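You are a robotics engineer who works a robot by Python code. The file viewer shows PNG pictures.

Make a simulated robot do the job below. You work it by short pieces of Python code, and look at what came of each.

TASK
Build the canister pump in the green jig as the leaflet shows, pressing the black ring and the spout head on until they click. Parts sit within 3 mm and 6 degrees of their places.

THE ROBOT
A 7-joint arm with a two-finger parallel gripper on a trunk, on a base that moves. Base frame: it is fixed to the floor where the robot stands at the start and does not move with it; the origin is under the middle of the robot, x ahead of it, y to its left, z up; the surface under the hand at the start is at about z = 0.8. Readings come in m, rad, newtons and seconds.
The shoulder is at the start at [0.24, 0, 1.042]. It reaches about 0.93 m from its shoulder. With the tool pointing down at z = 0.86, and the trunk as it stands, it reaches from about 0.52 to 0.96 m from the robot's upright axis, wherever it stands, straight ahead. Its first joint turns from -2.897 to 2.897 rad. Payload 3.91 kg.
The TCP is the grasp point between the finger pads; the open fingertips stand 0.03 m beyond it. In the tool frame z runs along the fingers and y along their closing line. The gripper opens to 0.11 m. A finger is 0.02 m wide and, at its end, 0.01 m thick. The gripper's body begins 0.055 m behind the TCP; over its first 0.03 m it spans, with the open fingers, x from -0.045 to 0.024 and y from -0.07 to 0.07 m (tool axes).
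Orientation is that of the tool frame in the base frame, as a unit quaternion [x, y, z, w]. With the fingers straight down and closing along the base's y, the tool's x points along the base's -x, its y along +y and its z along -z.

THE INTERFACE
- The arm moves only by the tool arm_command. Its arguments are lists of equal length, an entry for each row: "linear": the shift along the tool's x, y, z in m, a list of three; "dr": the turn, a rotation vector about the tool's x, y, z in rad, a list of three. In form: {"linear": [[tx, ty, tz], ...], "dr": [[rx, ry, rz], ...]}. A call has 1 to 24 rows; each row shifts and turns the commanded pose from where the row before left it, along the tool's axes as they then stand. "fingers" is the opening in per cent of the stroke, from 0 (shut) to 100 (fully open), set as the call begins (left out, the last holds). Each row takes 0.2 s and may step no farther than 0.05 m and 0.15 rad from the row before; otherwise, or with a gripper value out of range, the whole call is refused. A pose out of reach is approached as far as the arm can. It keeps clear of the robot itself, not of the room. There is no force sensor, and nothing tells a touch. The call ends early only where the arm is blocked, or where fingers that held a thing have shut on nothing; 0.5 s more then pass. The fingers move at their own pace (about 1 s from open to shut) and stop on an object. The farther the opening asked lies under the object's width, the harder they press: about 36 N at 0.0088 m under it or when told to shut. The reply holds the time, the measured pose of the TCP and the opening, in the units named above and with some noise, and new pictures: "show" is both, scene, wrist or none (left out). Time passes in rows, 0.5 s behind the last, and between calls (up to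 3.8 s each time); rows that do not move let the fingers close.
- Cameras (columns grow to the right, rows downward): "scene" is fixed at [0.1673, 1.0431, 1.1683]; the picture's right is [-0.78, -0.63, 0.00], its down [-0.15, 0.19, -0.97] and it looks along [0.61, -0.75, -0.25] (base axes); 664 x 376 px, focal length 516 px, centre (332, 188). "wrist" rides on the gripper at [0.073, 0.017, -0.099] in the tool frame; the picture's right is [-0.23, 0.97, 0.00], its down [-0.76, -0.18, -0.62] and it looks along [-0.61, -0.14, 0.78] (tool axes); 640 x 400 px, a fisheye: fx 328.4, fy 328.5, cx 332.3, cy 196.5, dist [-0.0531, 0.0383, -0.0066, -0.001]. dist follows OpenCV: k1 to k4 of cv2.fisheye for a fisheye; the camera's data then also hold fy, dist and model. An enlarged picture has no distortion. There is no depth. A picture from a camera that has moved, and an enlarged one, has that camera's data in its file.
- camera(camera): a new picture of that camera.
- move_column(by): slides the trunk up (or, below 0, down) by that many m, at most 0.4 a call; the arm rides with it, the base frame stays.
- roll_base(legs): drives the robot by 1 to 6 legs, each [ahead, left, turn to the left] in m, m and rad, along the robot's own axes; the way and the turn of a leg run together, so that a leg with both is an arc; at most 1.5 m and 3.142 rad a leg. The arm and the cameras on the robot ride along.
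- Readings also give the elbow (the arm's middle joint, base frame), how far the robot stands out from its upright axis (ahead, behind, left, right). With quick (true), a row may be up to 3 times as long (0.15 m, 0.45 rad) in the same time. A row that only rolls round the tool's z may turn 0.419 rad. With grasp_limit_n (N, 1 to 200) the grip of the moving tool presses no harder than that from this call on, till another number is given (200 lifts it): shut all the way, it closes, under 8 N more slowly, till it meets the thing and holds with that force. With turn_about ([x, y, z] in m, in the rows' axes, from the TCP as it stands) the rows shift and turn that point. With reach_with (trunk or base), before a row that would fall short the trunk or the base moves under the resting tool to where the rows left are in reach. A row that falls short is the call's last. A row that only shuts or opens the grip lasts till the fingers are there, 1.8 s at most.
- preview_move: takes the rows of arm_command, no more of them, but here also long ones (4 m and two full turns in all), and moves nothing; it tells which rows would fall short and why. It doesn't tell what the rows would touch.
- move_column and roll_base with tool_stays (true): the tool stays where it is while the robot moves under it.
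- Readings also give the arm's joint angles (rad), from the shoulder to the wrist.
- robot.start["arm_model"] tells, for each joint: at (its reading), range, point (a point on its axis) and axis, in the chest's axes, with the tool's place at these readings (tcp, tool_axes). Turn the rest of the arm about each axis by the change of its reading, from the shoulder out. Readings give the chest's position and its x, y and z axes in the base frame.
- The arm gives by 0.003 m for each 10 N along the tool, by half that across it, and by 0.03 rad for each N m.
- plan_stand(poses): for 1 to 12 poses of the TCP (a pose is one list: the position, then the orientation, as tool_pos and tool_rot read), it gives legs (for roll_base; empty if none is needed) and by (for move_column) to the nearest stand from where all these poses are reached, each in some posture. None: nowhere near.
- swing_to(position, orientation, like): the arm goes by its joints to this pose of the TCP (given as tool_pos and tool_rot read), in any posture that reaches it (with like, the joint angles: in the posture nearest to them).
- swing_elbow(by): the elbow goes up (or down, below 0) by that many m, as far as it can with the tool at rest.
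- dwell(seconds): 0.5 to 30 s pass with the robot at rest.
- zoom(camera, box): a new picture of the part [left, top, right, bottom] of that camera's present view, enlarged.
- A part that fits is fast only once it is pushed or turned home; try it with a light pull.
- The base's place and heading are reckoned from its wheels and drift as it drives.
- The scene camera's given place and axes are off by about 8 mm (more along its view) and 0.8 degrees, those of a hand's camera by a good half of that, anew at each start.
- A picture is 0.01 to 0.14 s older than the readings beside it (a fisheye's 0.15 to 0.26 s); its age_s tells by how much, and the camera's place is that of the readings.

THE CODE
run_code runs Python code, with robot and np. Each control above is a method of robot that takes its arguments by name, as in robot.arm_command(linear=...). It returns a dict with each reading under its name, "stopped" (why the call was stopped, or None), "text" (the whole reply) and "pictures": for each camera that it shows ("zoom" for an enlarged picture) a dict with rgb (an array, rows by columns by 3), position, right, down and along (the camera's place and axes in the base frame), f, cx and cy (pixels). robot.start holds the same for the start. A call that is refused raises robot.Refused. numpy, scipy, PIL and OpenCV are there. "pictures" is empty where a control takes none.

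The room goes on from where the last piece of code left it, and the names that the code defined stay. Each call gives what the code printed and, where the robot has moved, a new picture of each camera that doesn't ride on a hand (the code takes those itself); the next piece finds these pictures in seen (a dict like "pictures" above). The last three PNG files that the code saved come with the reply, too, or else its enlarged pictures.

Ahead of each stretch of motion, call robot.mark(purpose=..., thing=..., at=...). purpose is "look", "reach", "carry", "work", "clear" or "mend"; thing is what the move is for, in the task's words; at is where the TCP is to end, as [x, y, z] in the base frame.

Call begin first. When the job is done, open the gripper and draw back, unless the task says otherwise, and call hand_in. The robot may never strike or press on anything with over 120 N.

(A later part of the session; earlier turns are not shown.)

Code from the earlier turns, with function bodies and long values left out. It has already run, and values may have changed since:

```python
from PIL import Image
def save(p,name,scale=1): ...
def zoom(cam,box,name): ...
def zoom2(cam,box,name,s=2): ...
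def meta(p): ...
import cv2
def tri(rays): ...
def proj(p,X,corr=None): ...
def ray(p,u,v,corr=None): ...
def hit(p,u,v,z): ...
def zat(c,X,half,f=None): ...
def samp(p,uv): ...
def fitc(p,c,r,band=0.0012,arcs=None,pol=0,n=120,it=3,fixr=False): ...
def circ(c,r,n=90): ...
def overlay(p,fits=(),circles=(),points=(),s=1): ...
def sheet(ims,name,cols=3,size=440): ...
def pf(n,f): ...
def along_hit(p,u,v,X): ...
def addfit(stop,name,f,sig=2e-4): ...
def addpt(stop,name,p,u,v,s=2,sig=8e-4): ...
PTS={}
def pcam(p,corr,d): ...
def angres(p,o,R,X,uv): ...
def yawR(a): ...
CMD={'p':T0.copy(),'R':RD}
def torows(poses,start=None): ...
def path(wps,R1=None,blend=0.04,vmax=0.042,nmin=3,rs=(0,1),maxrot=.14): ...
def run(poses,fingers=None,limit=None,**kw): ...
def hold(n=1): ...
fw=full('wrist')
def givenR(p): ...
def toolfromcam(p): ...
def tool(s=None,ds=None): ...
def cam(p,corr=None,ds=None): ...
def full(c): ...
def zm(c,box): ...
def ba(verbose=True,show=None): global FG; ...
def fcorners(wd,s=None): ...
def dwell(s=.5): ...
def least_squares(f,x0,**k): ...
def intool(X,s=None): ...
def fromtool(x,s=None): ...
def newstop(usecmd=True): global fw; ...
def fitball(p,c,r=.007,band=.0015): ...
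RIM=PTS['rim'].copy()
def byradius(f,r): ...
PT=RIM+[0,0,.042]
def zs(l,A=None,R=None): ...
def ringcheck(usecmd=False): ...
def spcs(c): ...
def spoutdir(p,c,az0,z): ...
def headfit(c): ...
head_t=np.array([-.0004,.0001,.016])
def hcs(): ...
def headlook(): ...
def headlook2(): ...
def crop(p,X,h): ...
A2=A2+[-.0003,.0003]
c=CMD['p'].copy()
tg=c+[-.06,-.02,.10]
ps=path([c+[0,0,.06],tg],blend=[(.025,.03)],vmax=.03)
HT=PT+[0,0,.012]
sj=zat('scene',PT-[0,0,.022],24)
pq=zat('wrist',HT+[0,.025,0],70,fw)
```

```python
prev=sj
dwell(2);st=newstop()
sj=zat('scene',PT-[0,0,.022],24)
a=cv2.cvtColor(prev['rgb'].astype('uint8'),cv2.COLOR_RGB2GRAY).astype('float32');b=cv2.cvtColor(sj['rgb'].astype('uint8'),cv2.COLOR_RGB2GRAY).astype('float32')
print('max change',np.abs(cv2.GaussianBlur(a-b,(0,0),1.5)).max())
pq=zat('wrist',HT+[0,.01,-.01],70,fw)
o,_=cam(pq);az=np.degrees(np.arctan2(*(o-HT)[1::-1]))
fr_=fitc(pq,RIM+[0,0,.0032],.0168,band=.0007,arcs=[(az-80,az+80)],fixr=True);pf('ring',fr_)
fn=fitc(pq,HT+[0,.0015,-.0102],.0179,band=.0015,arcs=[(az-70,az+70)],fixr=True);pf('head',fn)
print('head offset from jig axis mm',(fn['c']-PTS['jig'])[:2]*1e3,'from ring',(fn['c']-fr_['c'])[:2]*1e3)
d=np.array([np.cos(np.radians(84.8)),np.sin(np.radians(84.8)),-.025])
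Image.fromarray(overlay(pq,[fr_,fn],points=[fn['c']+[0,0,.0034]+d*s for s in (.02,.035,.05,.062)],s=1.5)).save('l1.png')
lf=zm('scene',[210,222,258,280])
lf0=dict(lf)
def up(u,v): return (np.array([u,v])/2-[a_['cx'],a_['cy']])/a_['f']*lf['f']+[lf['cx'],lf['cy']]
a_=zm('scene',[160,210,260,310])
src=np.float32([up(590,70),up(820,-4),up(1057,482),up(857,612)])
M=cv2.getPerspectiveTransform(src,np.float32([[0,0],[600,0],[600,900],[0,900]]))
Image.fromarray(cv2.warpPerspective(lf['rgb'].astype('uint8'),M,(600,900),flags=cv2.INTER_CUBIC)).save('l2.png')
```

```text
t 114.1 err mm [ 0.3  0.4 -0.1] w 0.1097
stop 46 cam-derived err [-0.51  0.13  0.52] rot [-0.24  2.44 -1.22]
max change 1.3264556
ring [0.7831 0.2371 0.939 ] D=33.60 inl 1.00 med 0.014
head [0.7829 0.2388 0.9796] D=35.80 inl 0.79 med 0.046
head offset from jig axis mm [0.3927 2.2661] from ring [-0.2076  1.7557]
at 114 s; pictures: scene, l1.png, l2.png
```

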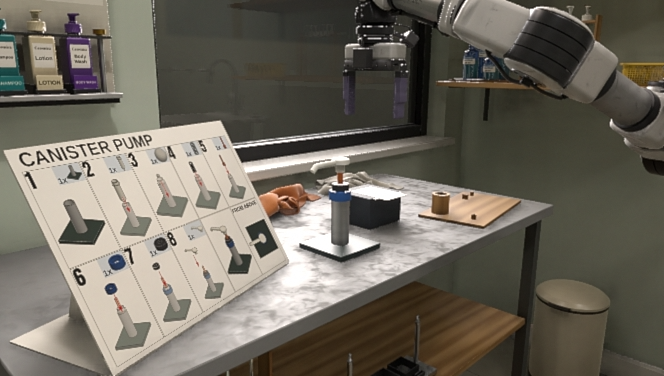

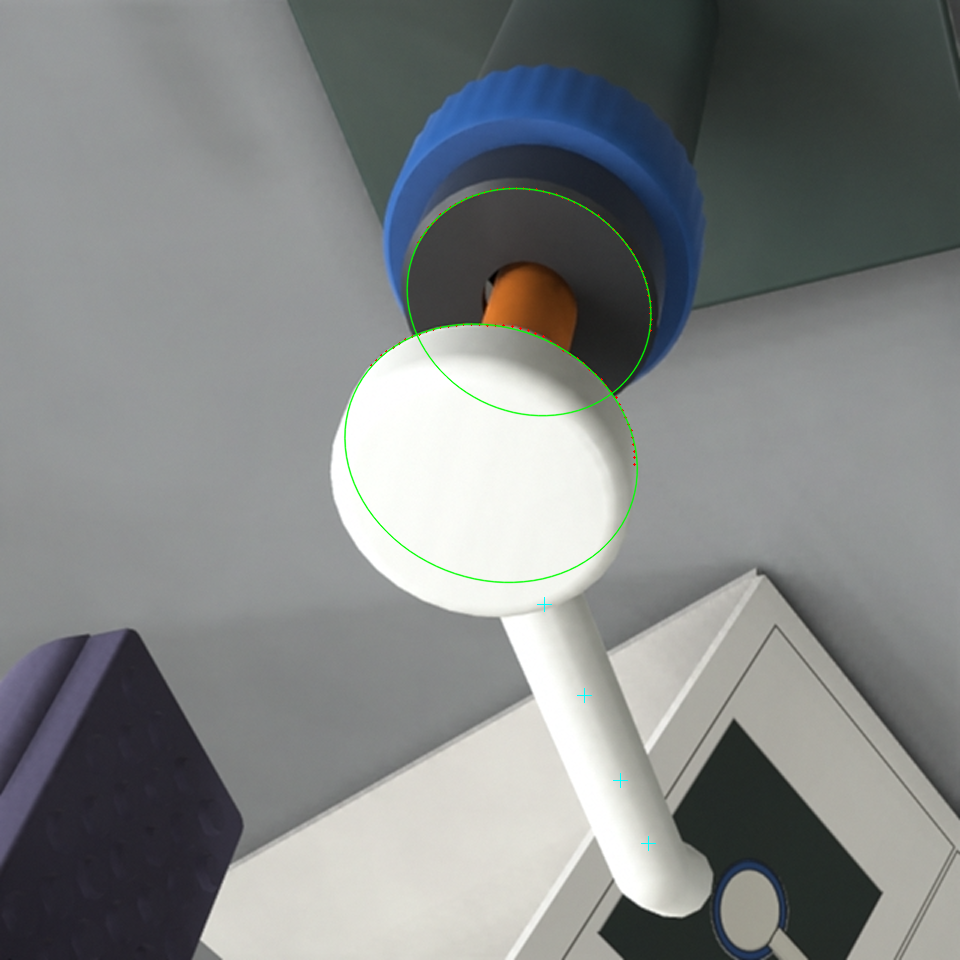

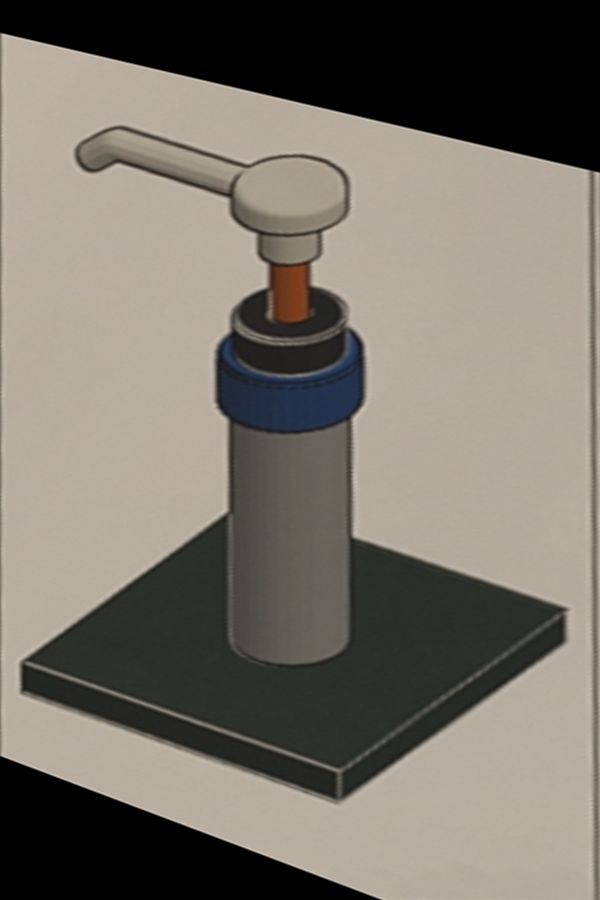

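Request:
hand_in()

```text
Handed in.
```

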